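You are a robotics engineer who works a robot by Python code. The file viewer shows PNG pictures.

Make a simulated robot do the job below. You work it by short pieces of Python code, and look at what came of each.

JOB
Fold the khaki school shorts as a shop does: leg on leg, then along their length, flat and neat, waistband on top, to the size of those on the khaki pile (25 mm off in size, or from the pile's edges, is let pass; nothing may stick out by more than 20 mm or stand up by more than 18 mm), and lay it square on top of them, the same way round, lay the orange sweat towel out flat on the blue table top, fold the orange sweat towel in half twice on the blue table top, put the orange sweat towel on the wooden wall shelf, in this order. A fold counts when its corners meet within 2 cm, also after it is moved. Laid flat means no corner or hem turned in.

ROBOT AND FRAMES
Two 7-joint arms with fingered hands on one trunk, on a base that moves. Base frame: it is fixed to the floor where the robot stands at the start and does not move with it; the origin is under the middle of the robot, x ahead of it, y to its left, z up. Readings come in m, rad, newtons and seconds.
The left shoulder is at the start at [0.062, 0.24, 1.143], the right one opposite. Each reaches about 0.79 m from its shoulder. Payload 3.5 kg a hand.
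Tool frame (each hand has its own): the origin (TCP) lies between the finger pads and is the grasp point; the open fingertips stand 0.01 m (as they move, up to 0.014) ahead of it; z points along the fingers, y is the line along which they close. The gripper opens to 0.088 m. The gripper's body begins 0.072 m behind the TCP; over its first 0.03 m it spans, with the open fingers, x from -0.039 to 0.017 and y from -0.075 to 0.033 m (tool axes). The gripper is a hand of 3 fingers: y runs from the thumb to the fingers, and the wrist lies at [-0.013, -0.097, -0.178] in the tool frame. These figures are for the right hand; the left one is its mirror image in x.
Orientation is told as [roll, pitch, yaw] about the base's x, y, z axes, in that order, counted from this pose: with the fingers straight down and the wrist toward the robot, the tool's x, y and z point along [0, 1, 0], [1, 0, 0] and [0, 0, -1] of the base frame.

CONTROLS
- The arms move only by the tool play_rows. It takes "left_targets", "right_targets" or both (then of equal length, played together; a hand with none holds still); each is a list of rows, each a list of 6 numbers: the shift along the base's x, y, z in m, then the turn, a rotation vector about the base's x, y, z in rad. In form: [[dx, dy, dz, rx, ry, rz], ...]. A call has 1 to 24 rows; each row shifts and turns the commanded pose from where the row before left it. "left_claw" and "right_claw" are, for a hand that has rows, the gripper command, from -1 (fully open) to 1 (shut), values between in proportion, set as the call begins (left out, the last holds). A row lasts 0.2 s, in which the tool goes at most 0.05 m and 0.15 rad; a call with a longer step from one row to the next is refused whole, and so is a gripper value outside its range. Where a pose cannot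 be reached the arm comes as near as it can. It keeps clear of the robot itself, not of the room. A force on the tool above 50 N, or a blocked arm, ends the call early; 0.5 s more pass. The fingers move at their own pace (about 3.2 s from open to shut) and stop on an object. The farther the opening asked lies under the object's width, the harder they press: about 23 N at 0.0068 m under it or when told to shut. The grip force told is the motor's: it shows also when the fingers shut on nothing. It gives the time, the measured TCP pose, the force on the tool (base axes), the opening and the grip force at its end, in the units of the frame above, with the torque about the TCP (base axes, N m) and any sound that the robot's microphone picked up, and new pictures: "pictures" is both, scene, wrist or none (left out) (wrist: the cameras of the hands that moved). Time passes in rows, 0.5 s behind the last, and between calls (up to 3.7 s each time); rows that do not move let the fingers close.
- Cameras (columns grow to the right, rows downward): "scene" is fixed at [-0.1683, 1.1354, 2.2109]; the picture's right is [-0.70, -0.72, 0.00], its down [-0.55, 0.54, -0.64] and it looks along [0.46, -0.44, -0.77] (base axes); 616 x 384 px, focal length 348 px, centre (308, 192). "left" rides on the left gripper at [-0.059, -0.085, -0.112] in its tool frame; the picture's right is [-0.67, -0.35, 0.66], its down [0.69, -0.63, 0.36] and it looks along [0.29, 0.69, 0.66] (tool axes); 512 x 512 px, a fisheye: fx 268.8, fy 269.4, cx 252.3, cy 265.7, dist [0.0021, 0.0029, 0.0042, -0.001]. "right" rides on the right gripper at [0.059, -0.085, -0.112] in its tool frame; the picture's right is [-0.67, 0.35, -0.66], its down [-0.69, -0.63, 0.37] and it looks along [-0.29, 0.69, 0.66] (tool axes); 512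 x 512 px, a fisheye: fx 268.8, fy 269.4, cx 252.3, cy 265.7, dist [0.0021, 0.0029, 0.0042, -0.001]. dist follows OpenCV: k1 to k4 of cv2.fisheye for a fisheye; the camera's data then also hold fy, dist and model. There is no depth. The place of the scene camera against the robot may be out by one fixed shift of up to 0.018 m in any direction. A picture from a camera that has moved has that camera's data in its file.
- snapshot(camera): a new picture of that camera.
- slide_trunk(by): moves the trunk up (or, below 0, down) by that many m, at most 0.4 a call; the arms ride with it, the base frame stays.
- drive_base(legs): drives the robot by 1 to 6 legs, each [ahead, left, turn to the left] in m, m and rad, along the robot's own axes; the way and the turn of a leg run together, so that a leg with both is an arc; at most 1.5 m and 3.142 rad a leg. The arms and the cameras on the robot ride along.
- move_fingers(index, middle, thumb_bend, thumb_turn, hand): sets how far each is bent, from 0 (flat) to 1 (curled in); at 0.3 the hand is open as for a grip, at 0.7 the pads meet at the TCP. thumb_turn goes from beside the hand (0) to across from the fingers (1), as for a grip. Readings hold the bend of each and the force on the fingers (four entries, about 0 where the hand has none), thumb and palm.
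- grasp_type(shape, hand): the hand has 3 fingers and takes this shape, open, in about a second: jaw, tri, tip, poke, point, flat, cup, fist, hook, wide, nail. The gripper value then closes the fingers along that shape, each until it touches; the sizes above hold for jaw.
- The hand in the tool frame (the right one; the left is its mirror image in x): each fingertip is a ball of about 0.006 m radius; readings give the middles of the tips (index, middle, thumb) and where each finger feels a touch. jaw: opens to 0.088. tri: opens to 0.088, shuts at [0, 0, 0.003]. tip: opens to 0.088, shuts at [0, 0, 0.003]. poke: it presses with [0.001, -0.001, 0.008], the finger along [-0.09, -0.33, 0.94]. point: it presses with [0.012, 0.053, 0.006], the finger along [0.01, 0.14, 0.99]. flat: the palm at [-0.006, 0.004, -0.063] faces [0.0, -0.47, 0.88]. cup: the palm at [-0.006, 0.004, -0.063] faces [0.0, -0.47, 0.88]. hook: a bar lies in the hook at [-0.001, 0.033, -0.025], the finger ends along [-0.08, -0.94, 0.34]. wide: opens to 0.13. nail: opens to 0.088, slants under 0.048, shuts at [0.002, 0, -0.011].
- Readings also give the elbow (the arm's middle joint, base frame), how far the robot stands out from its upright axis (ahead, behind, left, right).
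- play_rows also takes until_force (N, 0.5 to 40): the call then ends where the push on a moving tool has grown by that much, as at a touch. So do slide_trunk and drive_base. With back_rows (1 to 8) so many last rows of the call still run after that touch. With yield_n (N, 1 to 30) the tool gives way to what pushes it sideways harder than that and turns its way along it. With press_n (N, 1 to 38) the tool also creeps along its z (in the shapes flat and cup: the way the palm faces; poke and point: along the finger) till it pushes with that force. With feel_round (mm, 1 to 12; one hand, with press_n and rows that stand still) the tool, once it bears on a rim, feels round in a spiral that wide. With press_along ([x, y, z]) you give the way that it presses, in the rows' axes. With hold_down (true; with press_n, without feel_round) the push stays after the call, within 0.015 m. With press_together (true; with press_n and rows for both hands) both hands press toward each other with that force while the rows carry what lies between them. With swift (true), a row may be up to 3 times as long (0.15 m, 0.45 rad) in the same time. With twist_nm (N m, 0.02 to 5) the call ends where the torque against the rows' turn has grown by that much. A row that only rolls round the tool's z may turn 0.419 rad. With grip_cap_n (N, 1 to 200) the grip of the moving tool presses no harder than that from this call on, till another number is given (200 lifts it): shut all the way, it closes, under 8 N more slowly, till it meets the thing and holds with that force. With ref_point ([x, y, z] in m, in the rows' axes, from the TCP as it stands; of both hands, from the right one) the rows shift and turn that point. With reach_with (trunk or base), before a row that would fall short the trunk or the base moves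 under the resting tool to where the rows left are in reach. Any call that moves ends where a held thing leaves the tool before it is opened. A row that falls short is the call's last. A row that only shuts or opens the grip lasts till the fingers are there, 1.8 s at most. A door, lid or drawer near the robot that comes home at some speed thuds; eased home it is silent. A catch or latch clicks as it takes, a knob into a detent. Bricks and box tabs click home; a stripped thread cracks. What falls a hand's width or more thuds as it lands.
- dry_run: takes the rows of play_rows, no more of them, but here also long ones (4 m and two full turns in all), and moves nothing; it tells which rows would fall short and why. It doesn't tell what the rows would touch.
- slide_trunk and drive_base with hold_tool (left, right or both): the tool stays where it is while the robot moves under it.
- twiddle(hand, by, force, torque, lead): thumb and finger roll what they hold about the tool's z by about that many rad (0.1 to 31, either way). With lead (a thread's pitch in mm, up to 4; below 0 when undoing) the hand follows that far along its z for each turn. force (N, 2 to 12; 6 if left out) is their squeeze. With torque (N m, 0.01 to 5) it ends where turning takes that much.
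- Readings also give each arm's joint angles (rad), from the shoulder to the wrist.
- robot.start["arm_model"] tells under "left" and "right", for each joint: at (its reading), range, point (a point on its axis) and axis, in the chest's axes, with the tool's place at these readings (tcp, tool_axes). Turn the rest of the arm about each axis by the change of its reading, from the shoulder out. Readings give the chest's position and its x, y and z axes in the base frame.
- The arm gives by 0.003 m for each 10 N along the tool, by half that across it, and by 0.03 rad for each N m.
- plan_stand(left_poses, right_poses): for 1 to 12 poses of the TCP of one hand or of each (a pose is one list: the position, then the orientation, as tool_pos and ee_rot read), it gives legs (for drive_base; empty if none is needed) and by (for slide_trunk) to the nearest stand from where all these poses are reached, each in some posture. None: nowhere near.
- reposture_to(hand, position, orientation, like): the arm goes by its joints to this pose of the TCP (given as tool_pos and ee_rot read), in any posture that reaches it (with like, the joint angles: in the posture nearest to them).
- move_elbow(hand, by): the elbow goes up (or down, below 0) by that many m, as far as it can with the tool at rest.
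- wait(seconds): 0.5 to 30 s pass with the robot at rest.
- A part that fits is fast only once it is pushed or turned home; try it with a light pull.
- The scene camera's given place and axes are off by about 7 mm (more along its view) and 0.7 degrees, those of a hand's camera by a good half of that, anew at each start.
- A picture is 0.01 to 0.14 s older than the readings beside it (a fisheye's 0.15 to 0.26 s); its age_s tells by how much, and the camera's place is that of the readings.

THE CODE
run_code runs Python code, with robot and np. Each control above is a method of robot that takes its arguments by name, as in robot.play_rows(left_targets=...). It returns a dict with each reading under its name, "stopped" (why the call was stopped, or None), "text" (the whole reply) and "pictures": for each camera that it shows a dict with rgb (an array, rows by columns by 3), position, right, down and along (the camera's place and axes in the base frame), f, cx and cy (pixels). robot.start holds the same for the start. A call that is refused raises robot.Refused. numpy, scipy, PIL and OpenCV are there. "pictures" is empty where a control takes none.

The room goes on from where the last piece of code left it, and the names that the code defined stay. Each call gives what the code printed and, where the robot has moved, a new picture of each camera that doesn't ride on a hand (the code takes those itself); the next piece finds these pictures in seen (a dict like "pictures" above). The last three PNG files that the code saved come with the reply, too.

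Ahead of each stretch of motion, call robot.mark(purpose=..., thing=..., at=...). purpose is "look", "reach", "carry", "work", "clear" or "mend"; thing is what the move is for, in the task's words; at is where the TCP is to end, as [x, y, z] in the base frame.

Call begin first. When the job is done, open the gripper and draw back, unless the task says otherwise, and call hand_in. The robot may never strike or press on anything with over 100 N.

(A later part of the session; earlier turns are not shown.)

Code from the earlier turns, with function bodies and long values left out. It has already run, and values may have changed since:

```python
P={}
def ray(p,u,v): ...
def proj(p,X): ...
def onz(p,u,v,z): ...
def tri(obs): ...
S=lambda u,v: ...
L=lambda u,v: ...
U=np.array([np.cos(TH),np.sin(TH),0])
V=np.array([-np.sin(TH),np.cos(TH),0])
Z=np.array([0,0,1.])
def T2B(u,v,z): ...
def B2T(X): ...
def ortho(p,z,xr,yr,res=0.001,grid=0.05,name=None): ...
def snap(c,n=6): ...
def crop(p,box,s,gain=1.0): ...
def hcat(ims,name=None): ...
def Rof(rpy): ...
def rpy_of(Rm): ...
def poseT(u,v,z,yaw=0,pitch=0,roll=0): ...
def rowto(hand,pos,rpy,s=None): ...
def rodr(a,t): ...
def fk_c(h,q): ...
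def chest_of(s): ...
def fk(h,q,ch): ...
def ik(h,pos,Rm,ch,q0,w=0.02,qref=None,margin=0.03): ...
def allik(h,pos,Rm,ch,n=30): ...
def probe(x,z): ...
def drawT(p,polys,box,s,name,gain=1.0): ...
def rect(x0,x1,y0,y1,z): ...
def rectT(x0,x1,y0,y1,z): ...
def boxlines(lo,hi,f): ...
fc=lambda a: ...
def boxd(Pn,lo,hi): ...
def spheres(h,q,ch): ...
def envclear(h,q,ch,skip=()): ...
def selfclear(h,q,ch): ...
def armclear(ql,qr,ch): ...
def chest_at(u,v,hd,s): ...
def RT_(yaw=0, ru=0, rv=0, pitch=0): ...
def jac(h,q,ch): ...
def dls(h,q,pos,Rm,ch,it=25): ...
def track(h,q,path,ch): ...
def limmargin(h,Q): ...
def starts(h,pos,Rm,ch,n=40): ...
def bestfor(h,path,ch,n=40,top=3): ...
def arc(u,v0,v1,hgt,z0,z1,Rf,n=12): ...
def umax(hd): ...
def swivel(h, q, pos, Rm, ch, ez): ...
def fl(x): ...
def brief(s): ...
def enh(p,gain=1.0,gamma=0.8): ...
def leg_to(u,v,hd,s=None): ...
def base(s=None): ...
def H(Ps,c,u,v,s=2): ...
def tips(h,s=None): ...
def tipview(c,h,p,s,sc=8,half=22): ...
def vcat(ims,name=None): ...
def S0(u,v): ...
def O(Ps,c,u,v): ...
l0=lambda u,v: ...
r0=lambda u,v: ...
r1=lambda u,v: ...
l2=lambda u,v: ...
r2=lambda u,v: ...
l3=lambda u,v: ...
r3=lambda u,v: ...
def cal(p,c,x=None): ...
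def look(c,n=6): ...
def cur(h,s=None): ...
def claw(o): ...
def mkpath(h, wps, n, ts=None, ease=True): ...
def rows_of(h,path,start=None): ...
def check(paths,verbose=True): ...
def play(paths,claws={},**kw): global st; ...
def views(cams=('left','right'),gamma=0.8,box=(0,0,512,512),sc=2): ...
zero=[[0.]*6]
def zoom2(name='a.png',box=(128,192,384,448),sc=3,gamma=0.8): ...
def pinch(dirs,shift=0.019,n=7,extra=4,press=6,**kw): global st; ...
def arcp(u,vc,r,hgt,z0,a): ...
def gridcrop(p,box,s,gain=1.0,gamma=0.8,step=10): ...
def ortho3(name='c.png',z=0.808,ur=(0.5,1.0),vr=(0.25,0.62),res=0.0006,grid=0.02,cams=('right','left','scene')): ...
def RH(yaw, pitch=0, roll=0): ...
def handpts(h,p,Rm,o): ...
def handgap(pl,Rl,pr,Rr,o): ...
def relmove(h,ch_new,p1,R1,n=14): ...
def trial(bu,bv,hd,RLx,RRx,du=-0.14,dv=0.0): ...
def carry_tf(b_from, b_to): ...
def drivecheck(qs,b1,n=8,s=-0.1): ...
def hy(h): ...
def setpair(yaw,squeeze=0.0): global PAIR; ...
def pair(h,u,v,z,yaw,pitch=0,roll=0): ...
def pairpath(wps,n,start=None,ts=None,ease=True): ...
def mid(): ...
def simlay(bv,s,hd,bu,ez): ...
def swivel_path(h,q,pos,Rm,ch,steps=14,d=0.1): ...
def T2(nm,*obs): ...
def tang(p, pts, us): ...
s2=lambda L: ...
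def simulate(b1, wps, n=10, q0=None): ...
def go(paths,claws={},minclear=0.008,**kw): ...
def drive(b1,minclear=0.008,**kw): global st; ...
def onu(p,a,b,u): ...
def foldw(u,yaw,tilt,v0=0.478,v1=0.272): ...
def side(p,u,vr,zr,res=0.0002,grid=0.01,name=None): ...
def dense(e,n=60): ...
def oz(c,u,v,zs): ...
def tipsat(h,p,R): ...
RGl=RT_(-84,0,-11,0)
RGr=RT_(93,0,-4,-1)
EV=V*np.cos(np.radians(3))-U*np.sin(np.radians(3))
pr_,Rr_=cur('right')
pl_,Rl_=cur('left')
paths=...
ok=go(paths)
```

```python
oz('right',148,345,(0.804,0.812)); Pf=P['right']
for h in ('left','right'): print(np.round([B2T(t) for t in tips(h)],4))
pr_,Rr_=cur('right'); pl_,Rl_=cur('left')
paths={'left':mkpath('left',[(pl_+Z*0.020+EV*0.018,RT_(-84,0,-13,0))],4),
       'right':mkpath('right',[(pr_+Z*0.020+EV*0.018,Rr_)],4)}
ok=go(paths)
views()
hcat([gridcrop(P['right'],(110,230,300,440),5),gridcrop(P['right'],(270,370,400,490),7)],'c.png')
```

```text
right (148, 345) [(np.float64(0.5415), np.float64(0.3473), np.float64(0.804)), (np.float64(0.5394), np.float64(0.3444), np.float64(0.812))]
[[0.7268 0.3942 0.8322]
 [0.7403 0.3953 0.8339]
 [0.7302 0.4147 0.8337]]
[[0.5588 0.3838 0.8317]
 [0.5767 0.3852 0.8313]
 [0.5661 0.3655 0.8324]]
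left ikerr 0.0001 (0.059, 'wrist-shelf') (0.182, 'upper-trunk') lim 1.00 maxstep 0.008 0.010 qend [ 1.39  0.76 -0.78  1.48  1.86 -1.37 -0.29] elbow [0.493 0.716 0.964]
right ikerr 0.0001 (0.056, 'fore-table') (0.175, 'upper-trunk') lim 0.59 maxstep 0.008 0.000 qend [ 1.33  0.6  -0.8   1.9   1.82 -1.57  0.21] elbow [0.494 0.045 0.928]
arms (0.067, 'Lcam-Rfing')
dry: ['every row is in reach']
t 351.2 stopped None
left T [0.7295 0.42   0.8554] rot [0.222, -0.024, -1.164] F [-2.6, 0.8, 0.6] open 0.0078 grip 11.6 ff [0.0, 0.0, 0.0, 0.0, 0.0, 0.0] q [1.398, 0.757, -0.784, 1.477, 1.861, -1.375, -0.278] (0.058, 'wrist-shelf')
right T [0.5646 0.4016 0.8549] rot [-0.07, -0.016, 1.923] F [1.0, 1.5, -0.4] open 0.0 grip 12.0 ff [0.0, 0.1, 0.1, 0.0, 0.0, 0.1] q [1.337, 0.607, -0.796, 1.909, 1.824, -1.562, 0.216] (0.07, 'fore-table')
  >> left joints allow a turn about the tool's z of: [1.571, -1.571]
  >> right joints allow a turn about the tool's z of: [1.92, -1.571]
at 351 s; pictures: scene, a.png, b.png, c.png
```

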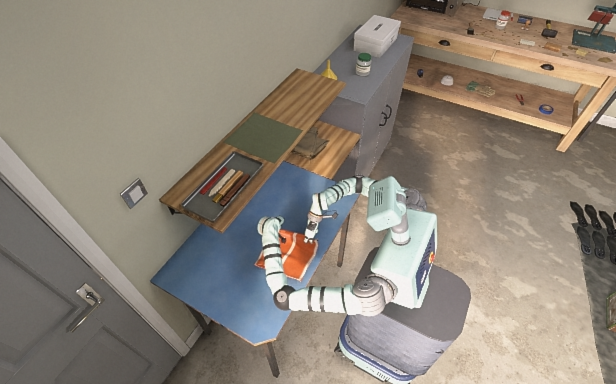

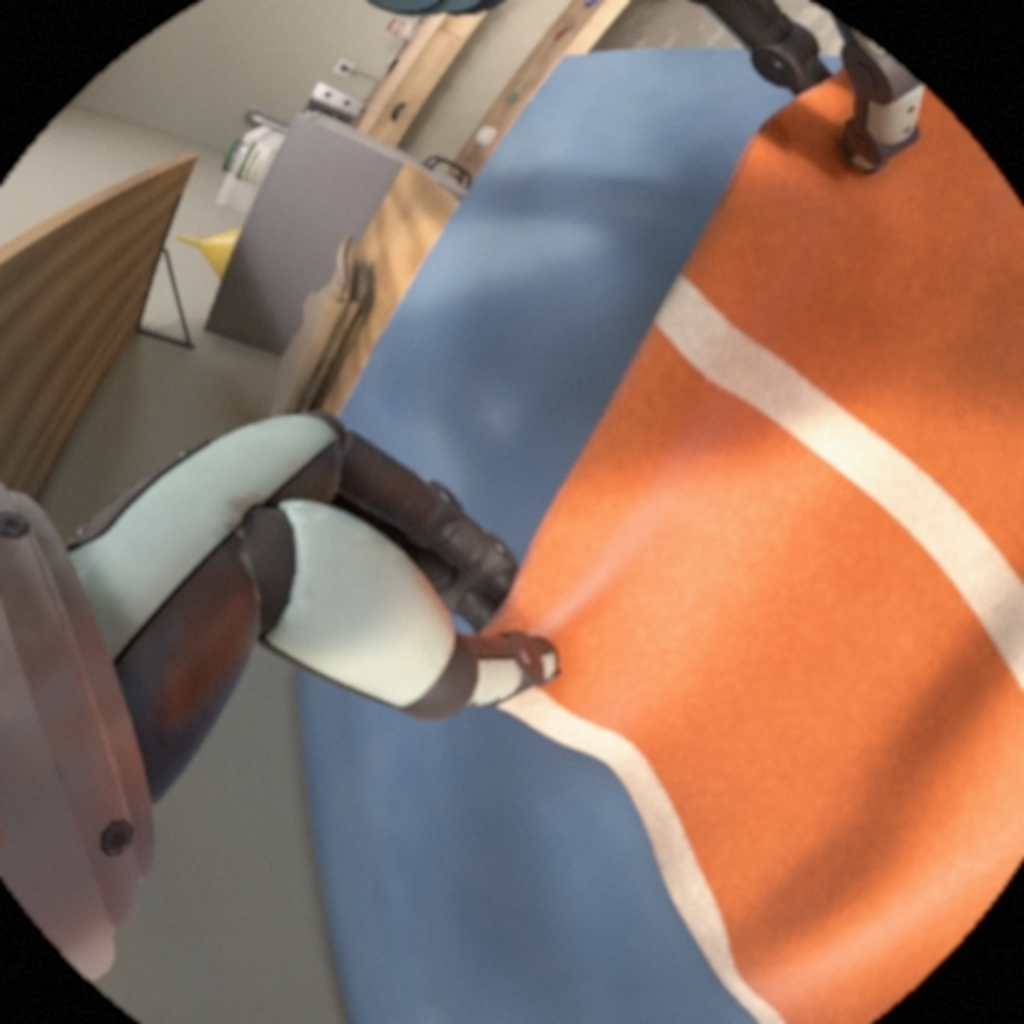

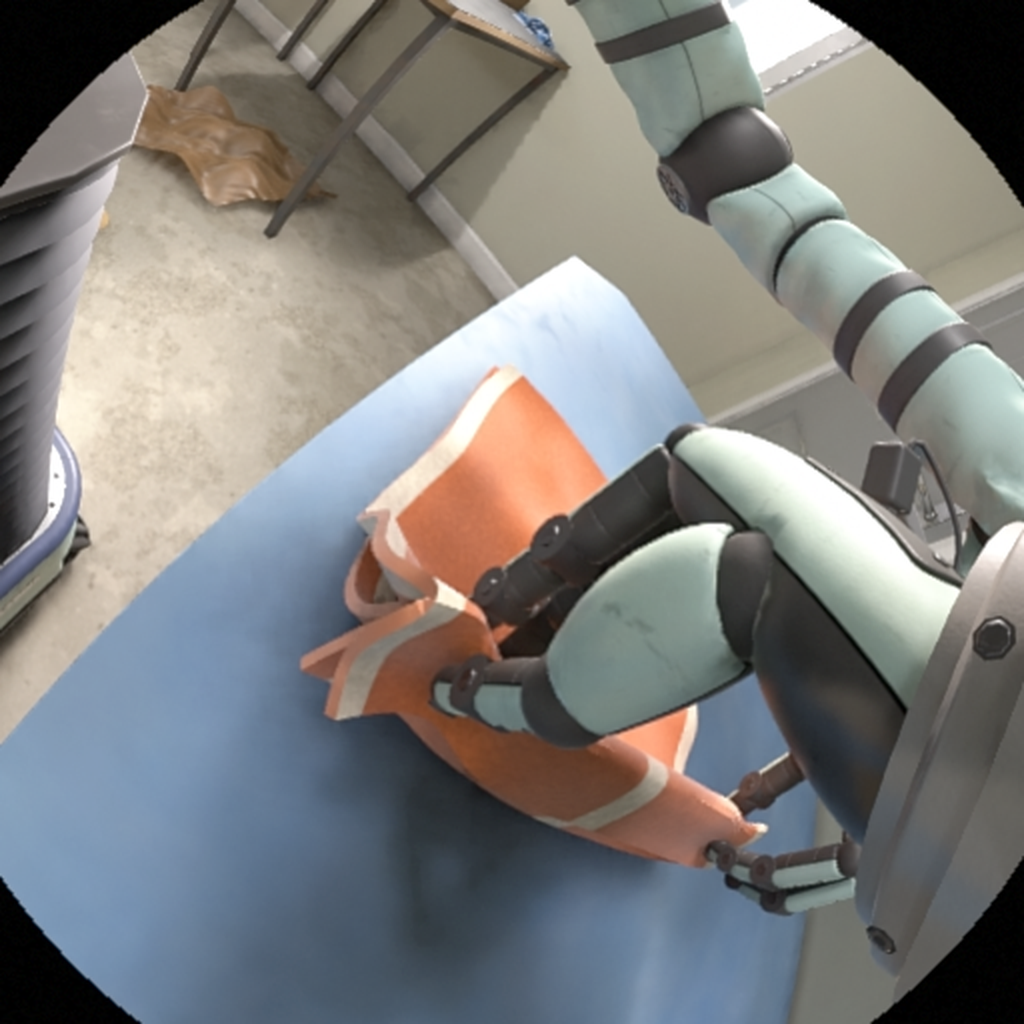

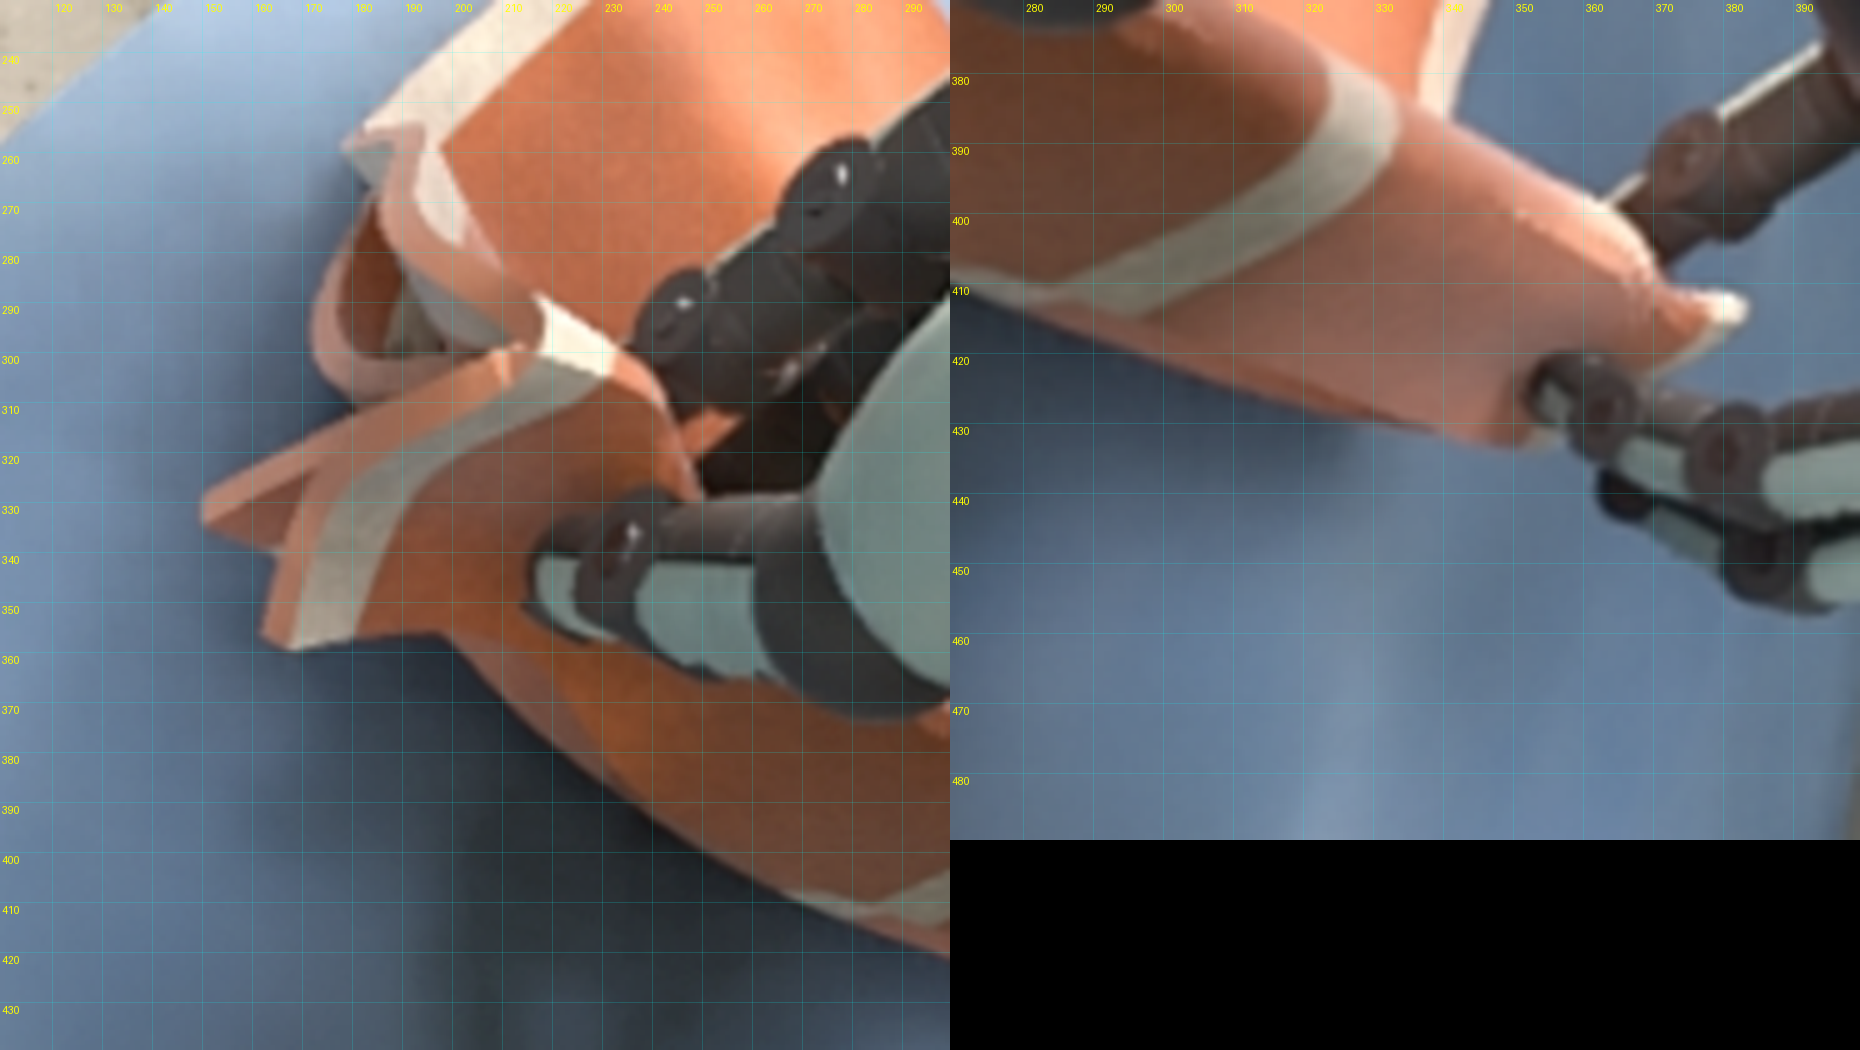

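```python
RGl2=RT_(-85,0,-15,0)
paths={'left':mkpath('left',[(T2B(0.727,0.462,0.868),RGl2),(T2B(0.724,0.502,0.857),RGl2)],8),
       'right':mkpath('right',[(T2B(0.560,0.445,0.868),RGr),(T2B(0.556,0.488,0.856),RGr)],8)}
ok=go(paths)
views()
ortho3('c.png',0.812,(0.50,0.80),(0.38,0.64),res=0.00042,grid=0.02)
```

```text
left ikerr 0.0004 (0.056, 'wrist-shelf') (0.188, 'upper-trunk') lim 0.89 maxstep 0.014 0.012 qend [ 1.27  0.94 -0.69  1.56  1.97 -1.39 -0.44] elbow [0.461 0.771 0.964]
right ikerr 0.0004 (0.072, 'upper-table') (0.148, 'upper-trunk') lim 0.62 maxstep 0.014 0.002 qend [ 1.45  0.37 -0.88  1.72  1.71 -1.53  0.28] elbow [0.509 0.123 0.936]
arms (0.063, 'Lcam-Rfing')
dry: ['every row is in reach']
t 353.3 stopped None
left T [0.7229 0.5029 0.8562] rot [0.258, -0.021, -1.183] F [-1.4, -1.2, 2.3] open 0.0078 grip 12.3 ff [0.0, 0.1, 0.1, 0.1, 0.1, 0.1] q [1.276, 0.942, -0.689, 1.569, 1.967, -1.396, -0.422] (0.066, 'wrist-shelf')
right T [0.5562 0.4891 0.8564] rot [-0.068, -0.012, 1.932] F [3.3, 0.7, 0.5] open 0.0 grip 12.1 ff [0.0, 0.0, 0.0, 0.0, 0.0, 0.0] q [1.456, 0.37, -0.878, 1.724, 1.716, -1.539, 0.279] (0.077, 'upper-table')
  >> left joints allow a turn about the tool's z of: [3.316, -1.571]
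  >> right joints allow a turn about the tool's z of: [1.92, -1.571]
at 353 s; pictures: scene, a.png, b.png, c.png
```

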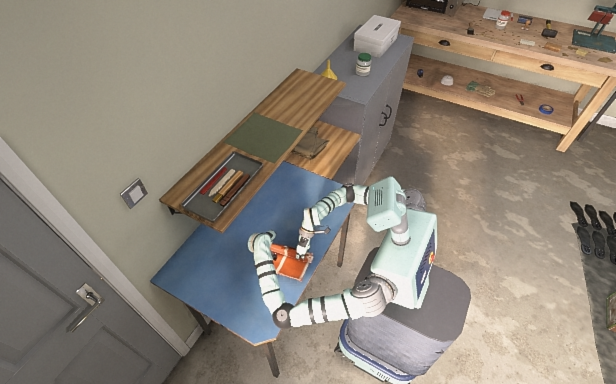

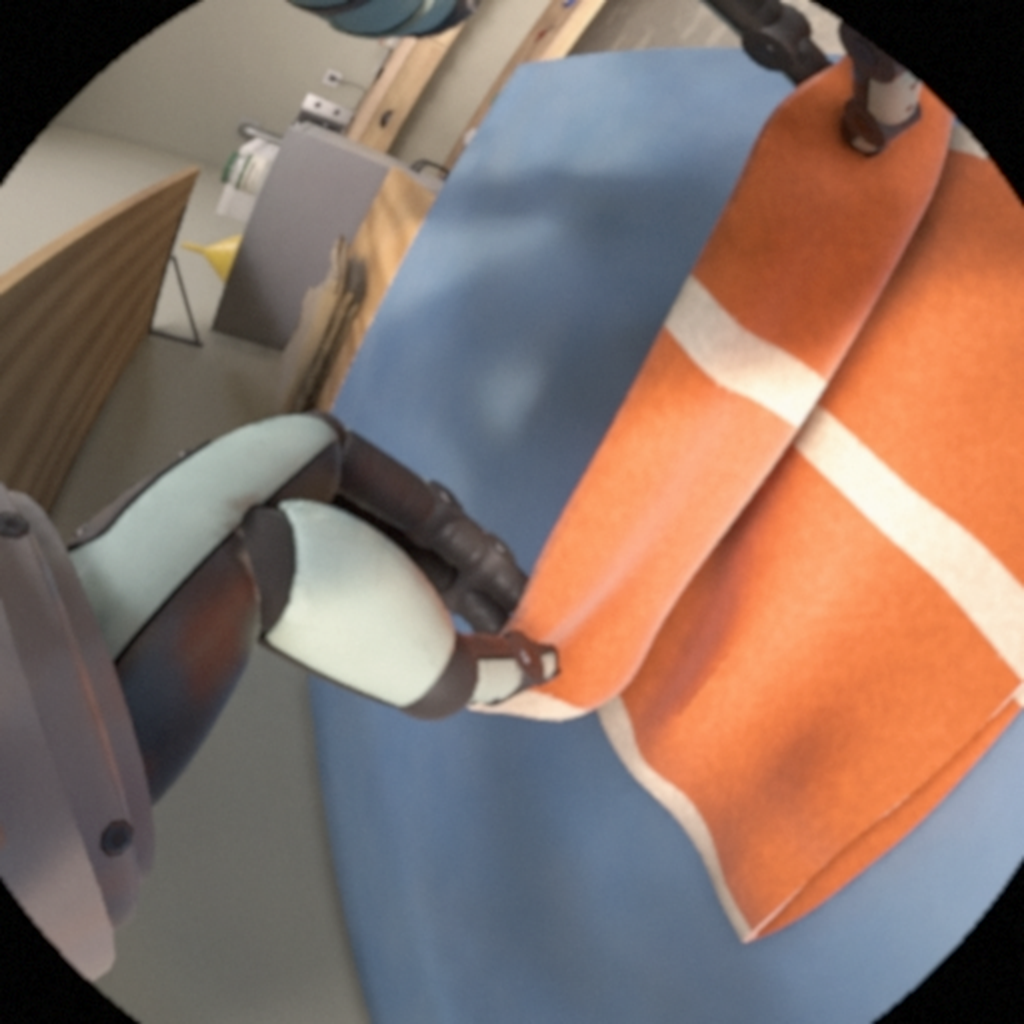

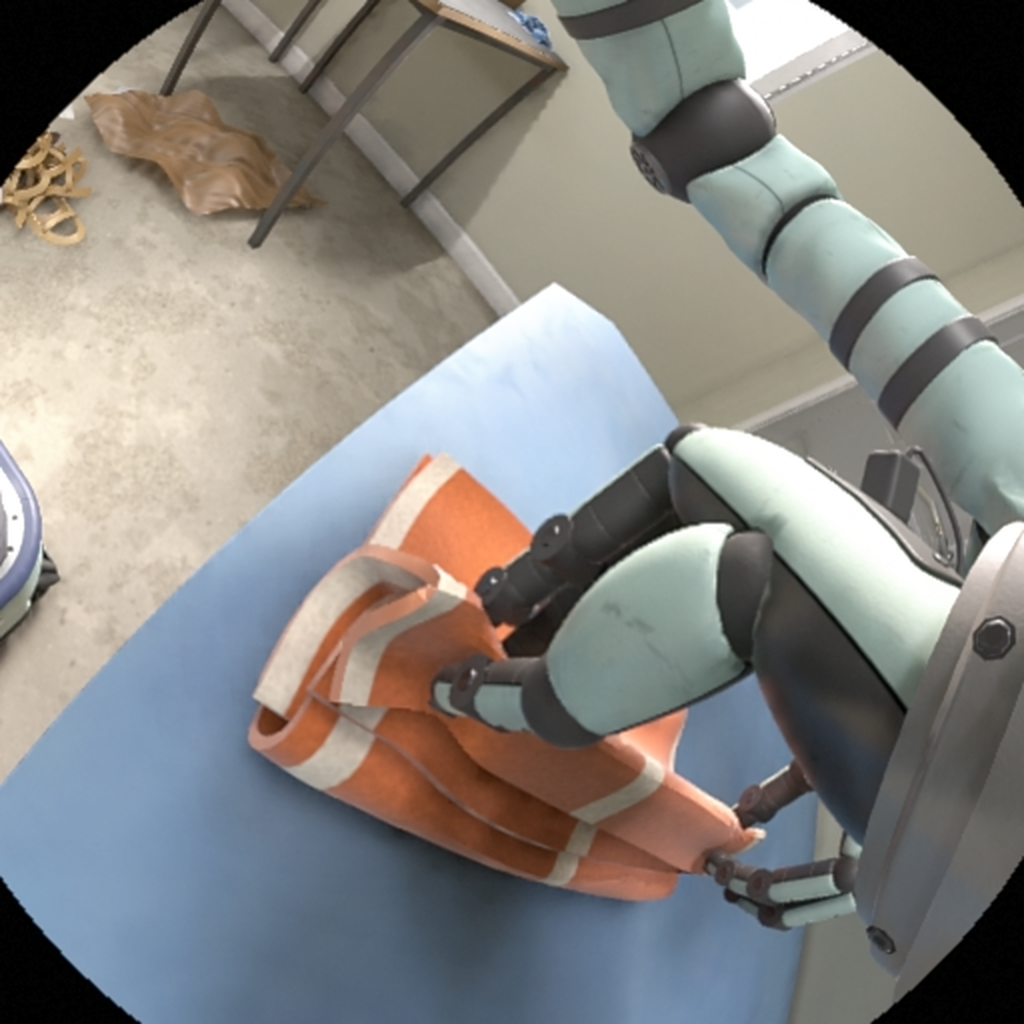

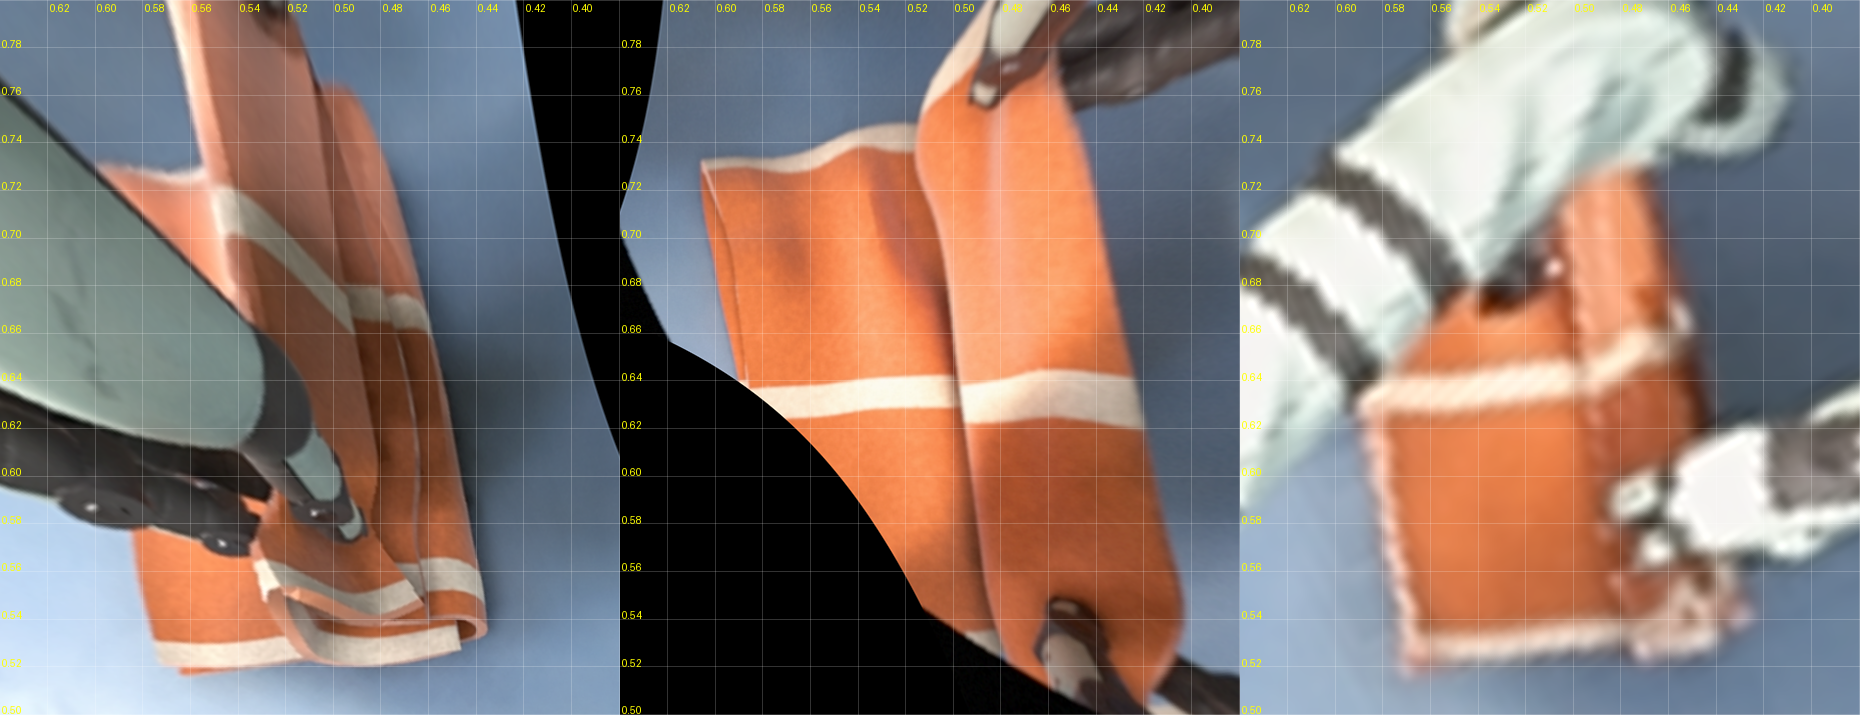

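```python
RGr3=RT_(97,0,-4,-1); RGl3=RT_(-83,0,-13,0)
paths={'left':mkpath('left',[(T2B(0.721,0.512,0.844),RGl3)],5),
       'right':mkpath('right',[(T2B(0.553,0.505,0.852),RGr),(T2B(0.551,0.517,0.843),RGr3)],5)}
ok=go(paths)
views()
ortho3('c.png',0.812,(0.50,0.80),(0.38,0.64),res=0.00042,grid=0.02)
```

```text
left ikerr 0.0001 (0.068, 'wrist-shelf') (0.206, 'upper-trunk') lim 0.89 maxstep 0.004 0.012 qend [ 1.24  0.95 -0.69  1.55  1.97 -1.38 -0.42] elbow [0.456 0.777 0.958]
right ikerr 0.0003 (0.069, 'fore-table') (0.137, 'upper-trunk') lim 0.67 maxstep 0.009 0.028 qend [ 1.46  0.27 -0.9   1.61  1.7  -1.52  0.18] elbow [0.506 0.152 0.931]
arms (0.058, 'Lcam-Rfing')
dry: ['every row is in reach']
t 354.8 stopped None
left T [0.7208 0.5118 0.8445] rot [0.232, -0.031, -1.154] F [-3.6, 0.3, 1.8] open 0.0078 grip 12.5 ff [0.1, 0.0, 0.0, 0.0, 0.1, 0.1] q [1.243, 0.955, -0.682, 1.567, 1.967, -1.377, -0.422] (0.074, 'wrist-shelf')
right T [0.5516 0.5164 0.843 ] rot [-0.07, -0.012, 1.998] F [3.5, 1.0, 0.1] open 0.0 grip 12.2 ff [0.1, 0.0, 0.0, 0.1, 0.1, 0.1] q [1.464, 0.283, -0.901, 1.627, 1.702, -1.513, 0.187] (0.07, 'fore-table')
  >> left joints allow a turn about the tool's z of: [3.316, -1.222]
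  >> right joints allow a turn about the tool's z of: [1.92, -1.396]
at 355 s; pictures: scene, a.png, b.png, c.png
```

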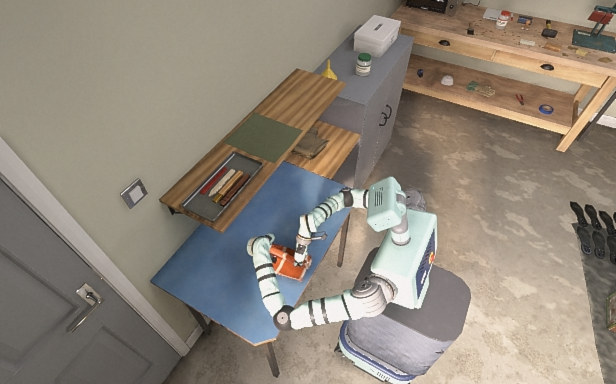

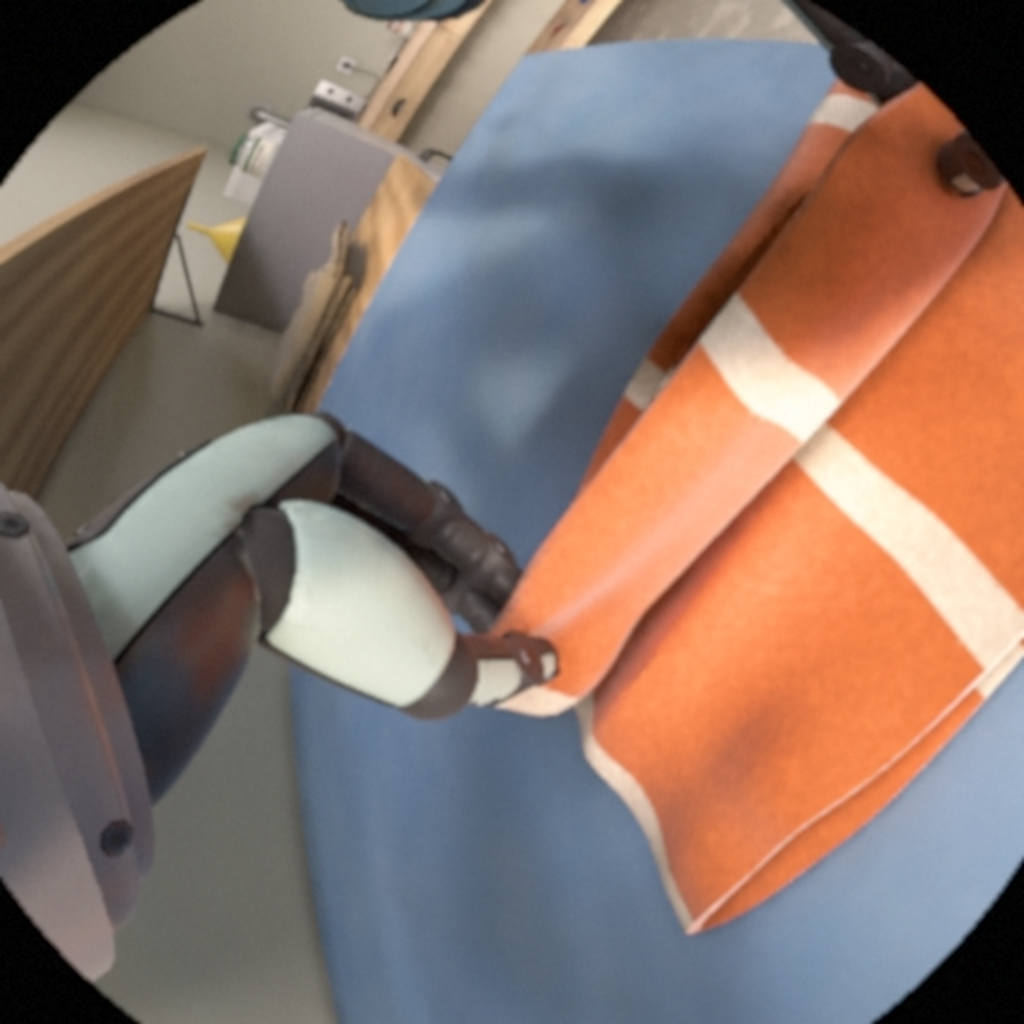

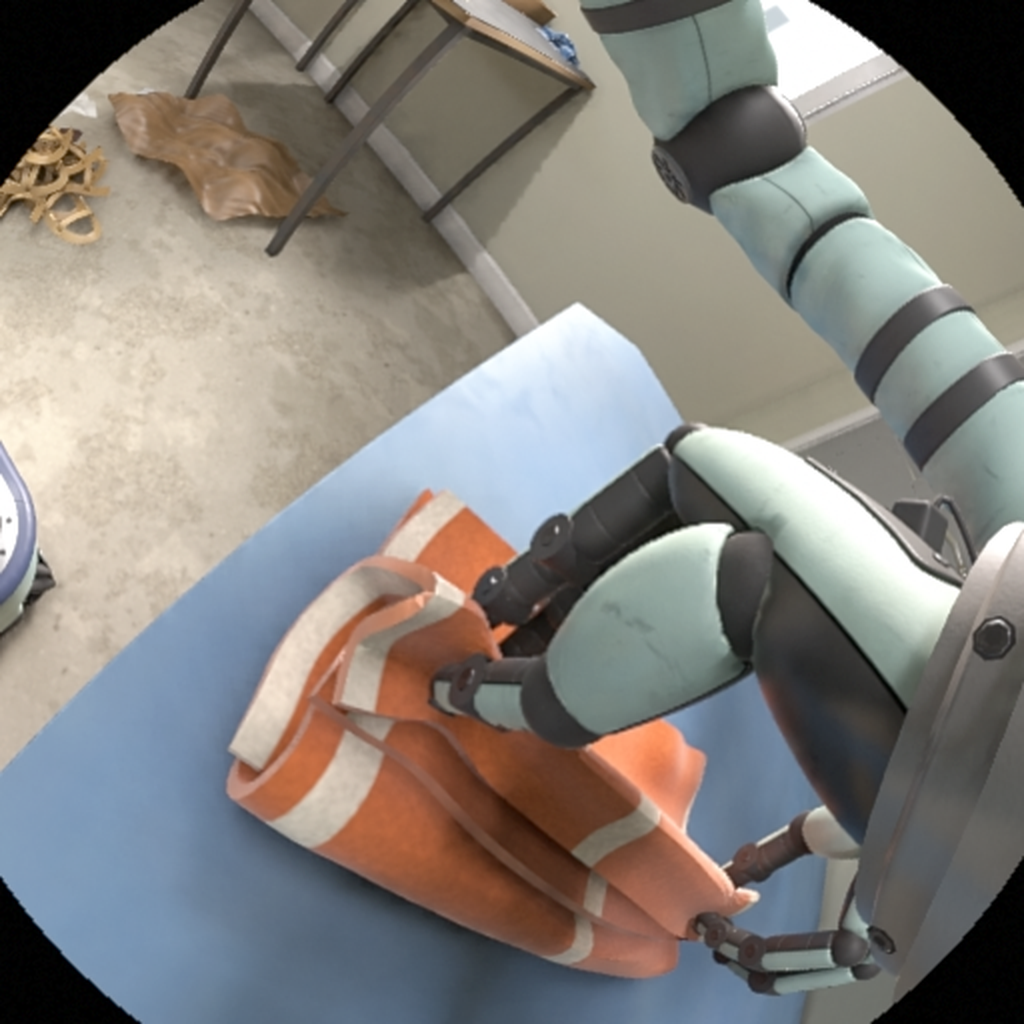

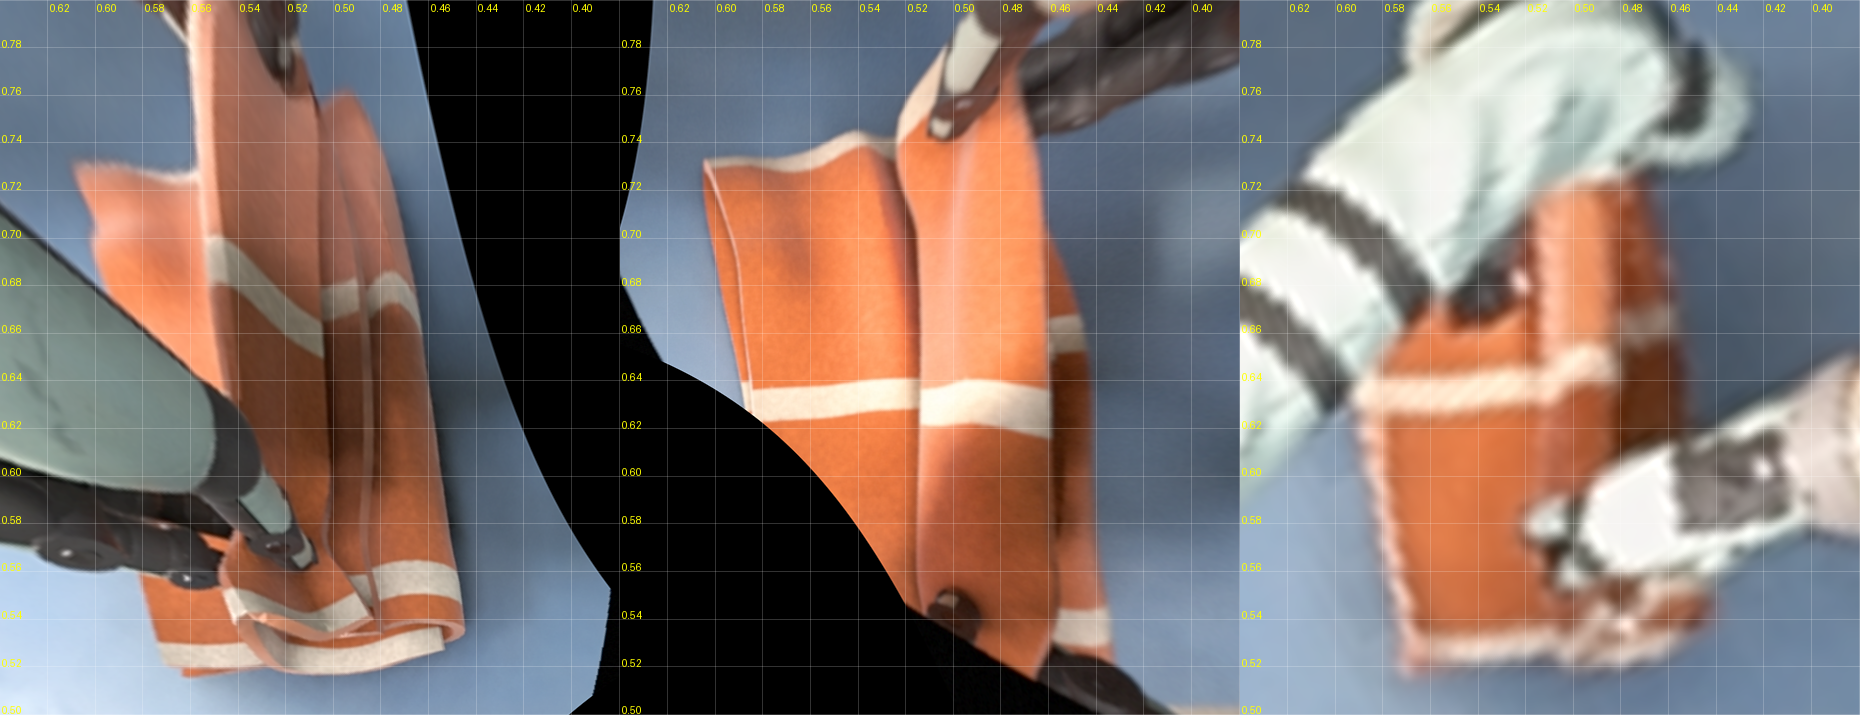

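```python
EV9=V*np.cos(np.radians(8))-U*np.sin(np.radians(8))
rr=zero*2+[fl(EV9*0.0042-Z*0.0003)+[0,0,0]]*11
rl=zero*2+[fl(EV9*0.0038-Z*0.0003)+[0,0,0]]*11
pl={'left':[(cur('left')[0]+(EV9*0.0038-Z*0.0003)*i,cur('left')[1]) for i in range(1,12)],'right':[(cur('right')[0]+(EV9*0.0042-Z*0.0003)*i,cur('right')[1]) for i in range(1,12)]}
w,ok=check(pl)
robot.mark(purpose='work',thing='orange sweat towel (let the edge unroll onto the lower half)',at=fl(pl['right'][-1][0]))
if ok and w>0.008:
    st=robot.play_rows(left_targets=rl,right_targets=rr,left_claw=claw(0.06),right_claw=claw(0.06)); brief(st)
    for h in ('left','right'): print(np.round([B2T(t) for t in tips(h)],4))
    views()
    ortho3('c.png',0.815,(0.49,0.79),(0.40,0.66),res=0.00042,grid=0.02)
```

```text
left ikerr 0.0001 (0.076, 'wrist-shelf') (0.208, 'upper-trunk') lim 0.82 maxstep 0.004 0.000 qend [ 1.17  1.03 -0.63  1.57  2.04 -1.39 -0.52] elbow [0.435 0.8   0.959]
right ikerr 0.0002 (0.069, 'fore-table') (0.122, 'upper-trunk') lim 0.55 maxstep 0.004 0.000 qend [ 1.51  0.14 -0.92  1.47  1.64 -1.47  0.17] elbow [0.501 0.194 0.937]
arms (0.056, 'Lcam-Rfing')
dry: ['every row is in reach']
t 359.1 stopped None
left T [0.716  0.5513 0.8412] rot [0.232, -0.031, -1.152] F [-0.3, 0.2, 0.9] open 0.0574 grip 0.1 ff [0.0, 0.0, 0.0, 0.0, 0.2, 0.0] q [1.176, 1.03, -0.635, 1.576, 2.033, -1.389, -0.501] (0.081, 'wrist-shelf')
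right T [0.5446 0.5613 0.8397] rot [-0.07, -0.011, 1.998] F [0.3, 0.2, 0.2] open 0.06 grip 0.1 ff [0.0, 0.0, 0.0, 0.0, 0.0, 0.1] q [1.517, 0.157, -0.929, 1.492, 1.649, -1.475, 0.18] (0.075, 'fore-table')
  >> left joints allow a turn about the tool's z of: [3.316, -1.222]
  >> right joints allow a turn about the tool's z of: [1.92, -1.047]
[[0.7155 0.5149 0.8386]
 [0.7298 0.5159 0.8404]
 [0.7131 0.5883 0.8375]]
[[0.5355 0.5971 0.8366]
 [0.5495 0.5977 0.8377]
 [0.5492 0.524  0.8359]]
at 359 s; pictures: scene, a.png, b.png, c.png
```

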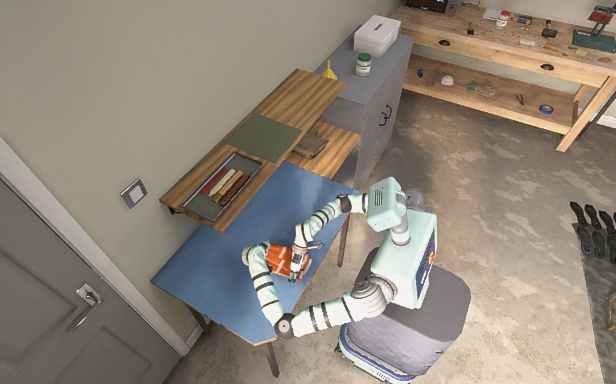

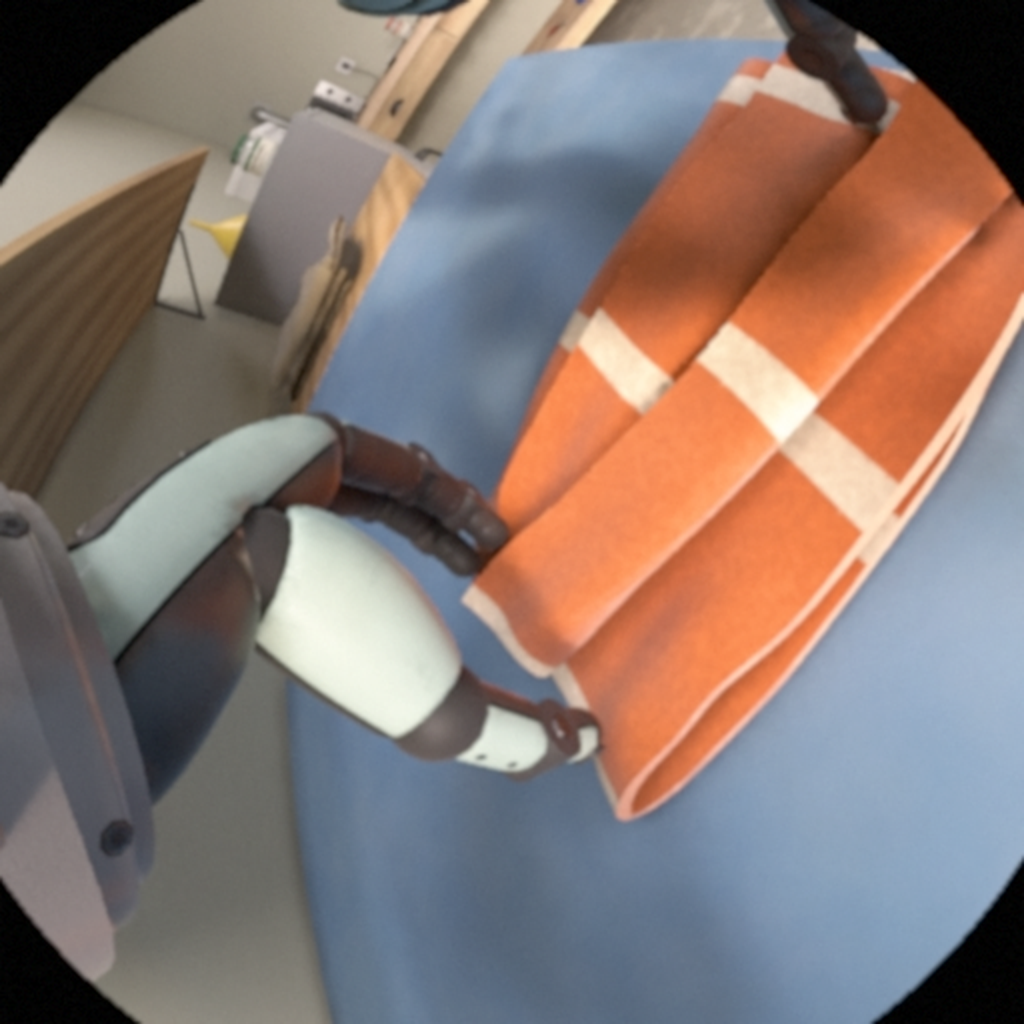

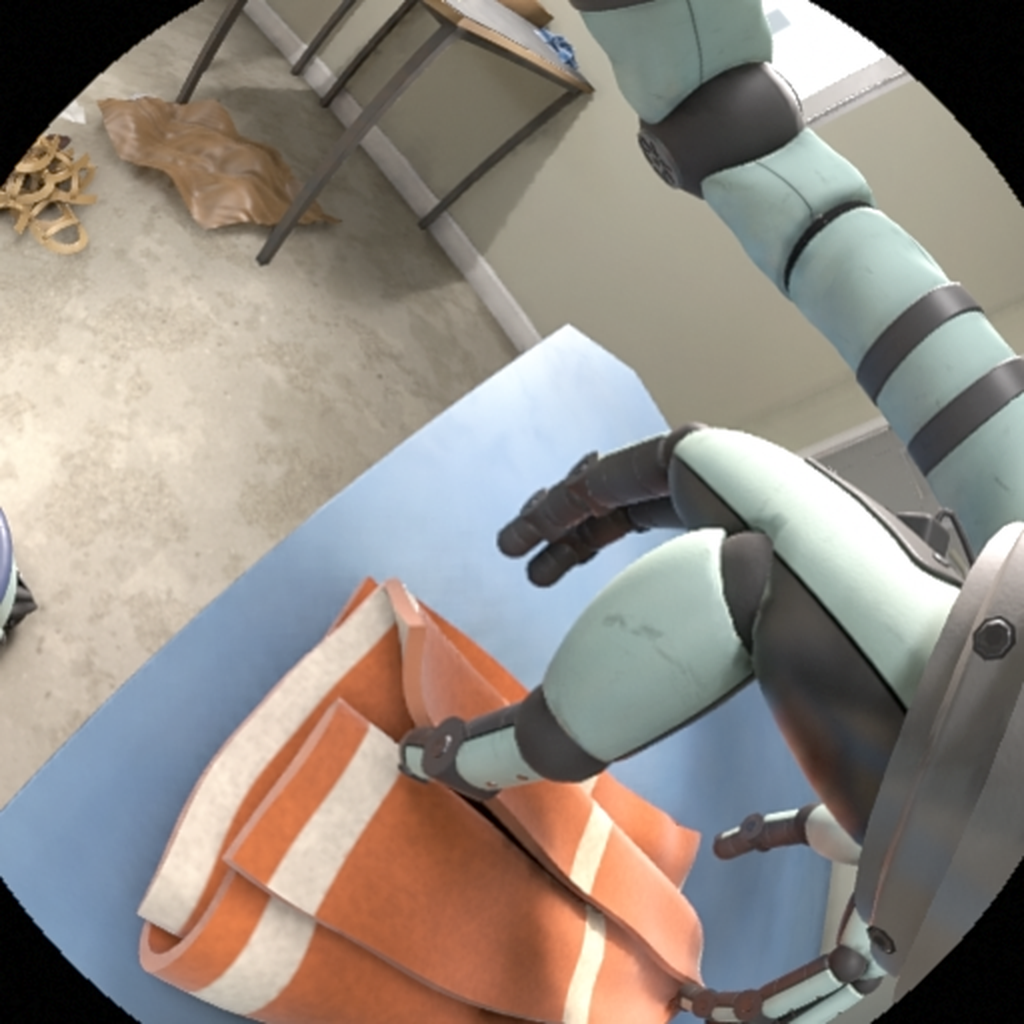

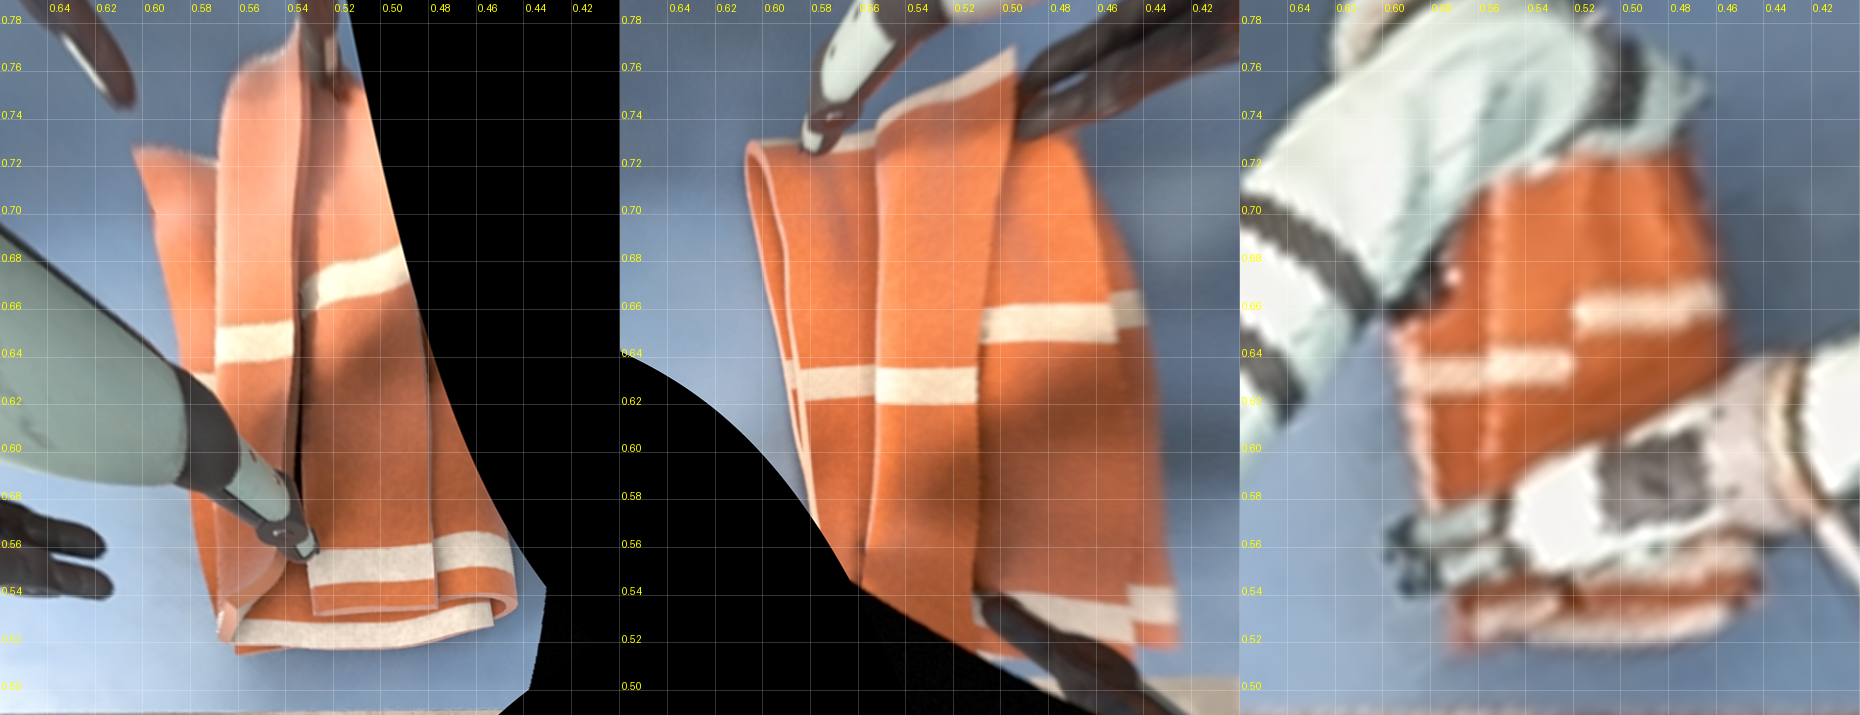

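```python
pl_,Rl_=cur('left'); pr_,Rr_=cur('right')
paths={'left':mkpath('left',[(pl_+EV9*0.010-Z*0.004,Rl_),(pl_+EV9*0.040-Z*0.004,Rl_),(pl_+EV9*0.070-Z*0.005,Rl_)],11,ts=[0.17,0.58,1.0],ease=False),
       'right':mkpath('right',[(pr_+EV9*0.007-Z*0.002,Rr_),(pr_+EV9*0.028-Z*0.007,Rr_),(pr_+EV9*0.050-Z*0.011,Rr_)],11,ts=[0.17,0.58,1.0],ease=False)}
ok=go(paths)
for h in ('left','right'): print(np.round([B2T(t) for t in tips(h)],4))
views()
ortho3('c.png',0.815,(0.49,0.79),(0.40,0.66),res=0.00042,grid=0.02)
```

```text
left ikerr 0.0001 (0.083, 'hand-table') (0.216, 'upper-trunk') lim 0.70 maxstep 0.007 0.000 qend [ 1.06  1.14 -0.55  1.54  2.16 -1.42 -0.67] elbow [0.405 0.83  0.963]
right ikerr 0.0002 (0.074, 'fore-table') (0.105, 'upper-trunk') lim 0.40 maxstep 0.005 0.000 qend [ 1.56 -0.   -0.95  1.28  1.59 -1.41  0.12] elbow [0.488 0.239 0.942]
arms (0.057, 'Lcam-Rfing')
dry: ['every row is in reach']
t 361.7 stopped None
left T [0.706  0.6208 0.8357] rot [0.232, -0.031, -1.152] F [-1.6, 1.8, -0.6] open 0.0574 grip 0.0 ff [0.0, 0.1, 0.0, 0.1, 0.0, 0.1] q [1.061, 1.148, -0.546, 1.553, 2.159, -1.422, -0.654] (0.085, 'hand-table')
right T [0.5375 0.6116 0.8287] rot [-0.068, -0.01, 1.998] F [0.4, 0.0, 0.7] open 0.06 grip 0.0 ff [0.0, 0.0, 0.0, 0.0, 0.0, 0.1] q [1.566, 0.005, -0.948, 1.299, 1.59, -1.41, 0.127] (0.079, 'fore-table')
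  >> left joints allow a turn about the tool's z of: [3.316, -1.396]
  >> right joints allow a turn about the tool's z of: [1.396, -0.524]
[[0.7055 0.5844 0.8331]
 [0.7199 0.5867 0.8371]
 [0.7031 0.6578 0.832 ]]
[[0.5284 0.6473 0.8255]
 [0.5424 0.648  0.8267]
 [0.542  0.5742 0.8249]]
at 362 s; pictures: scene, a.png, b.png, c.png
```

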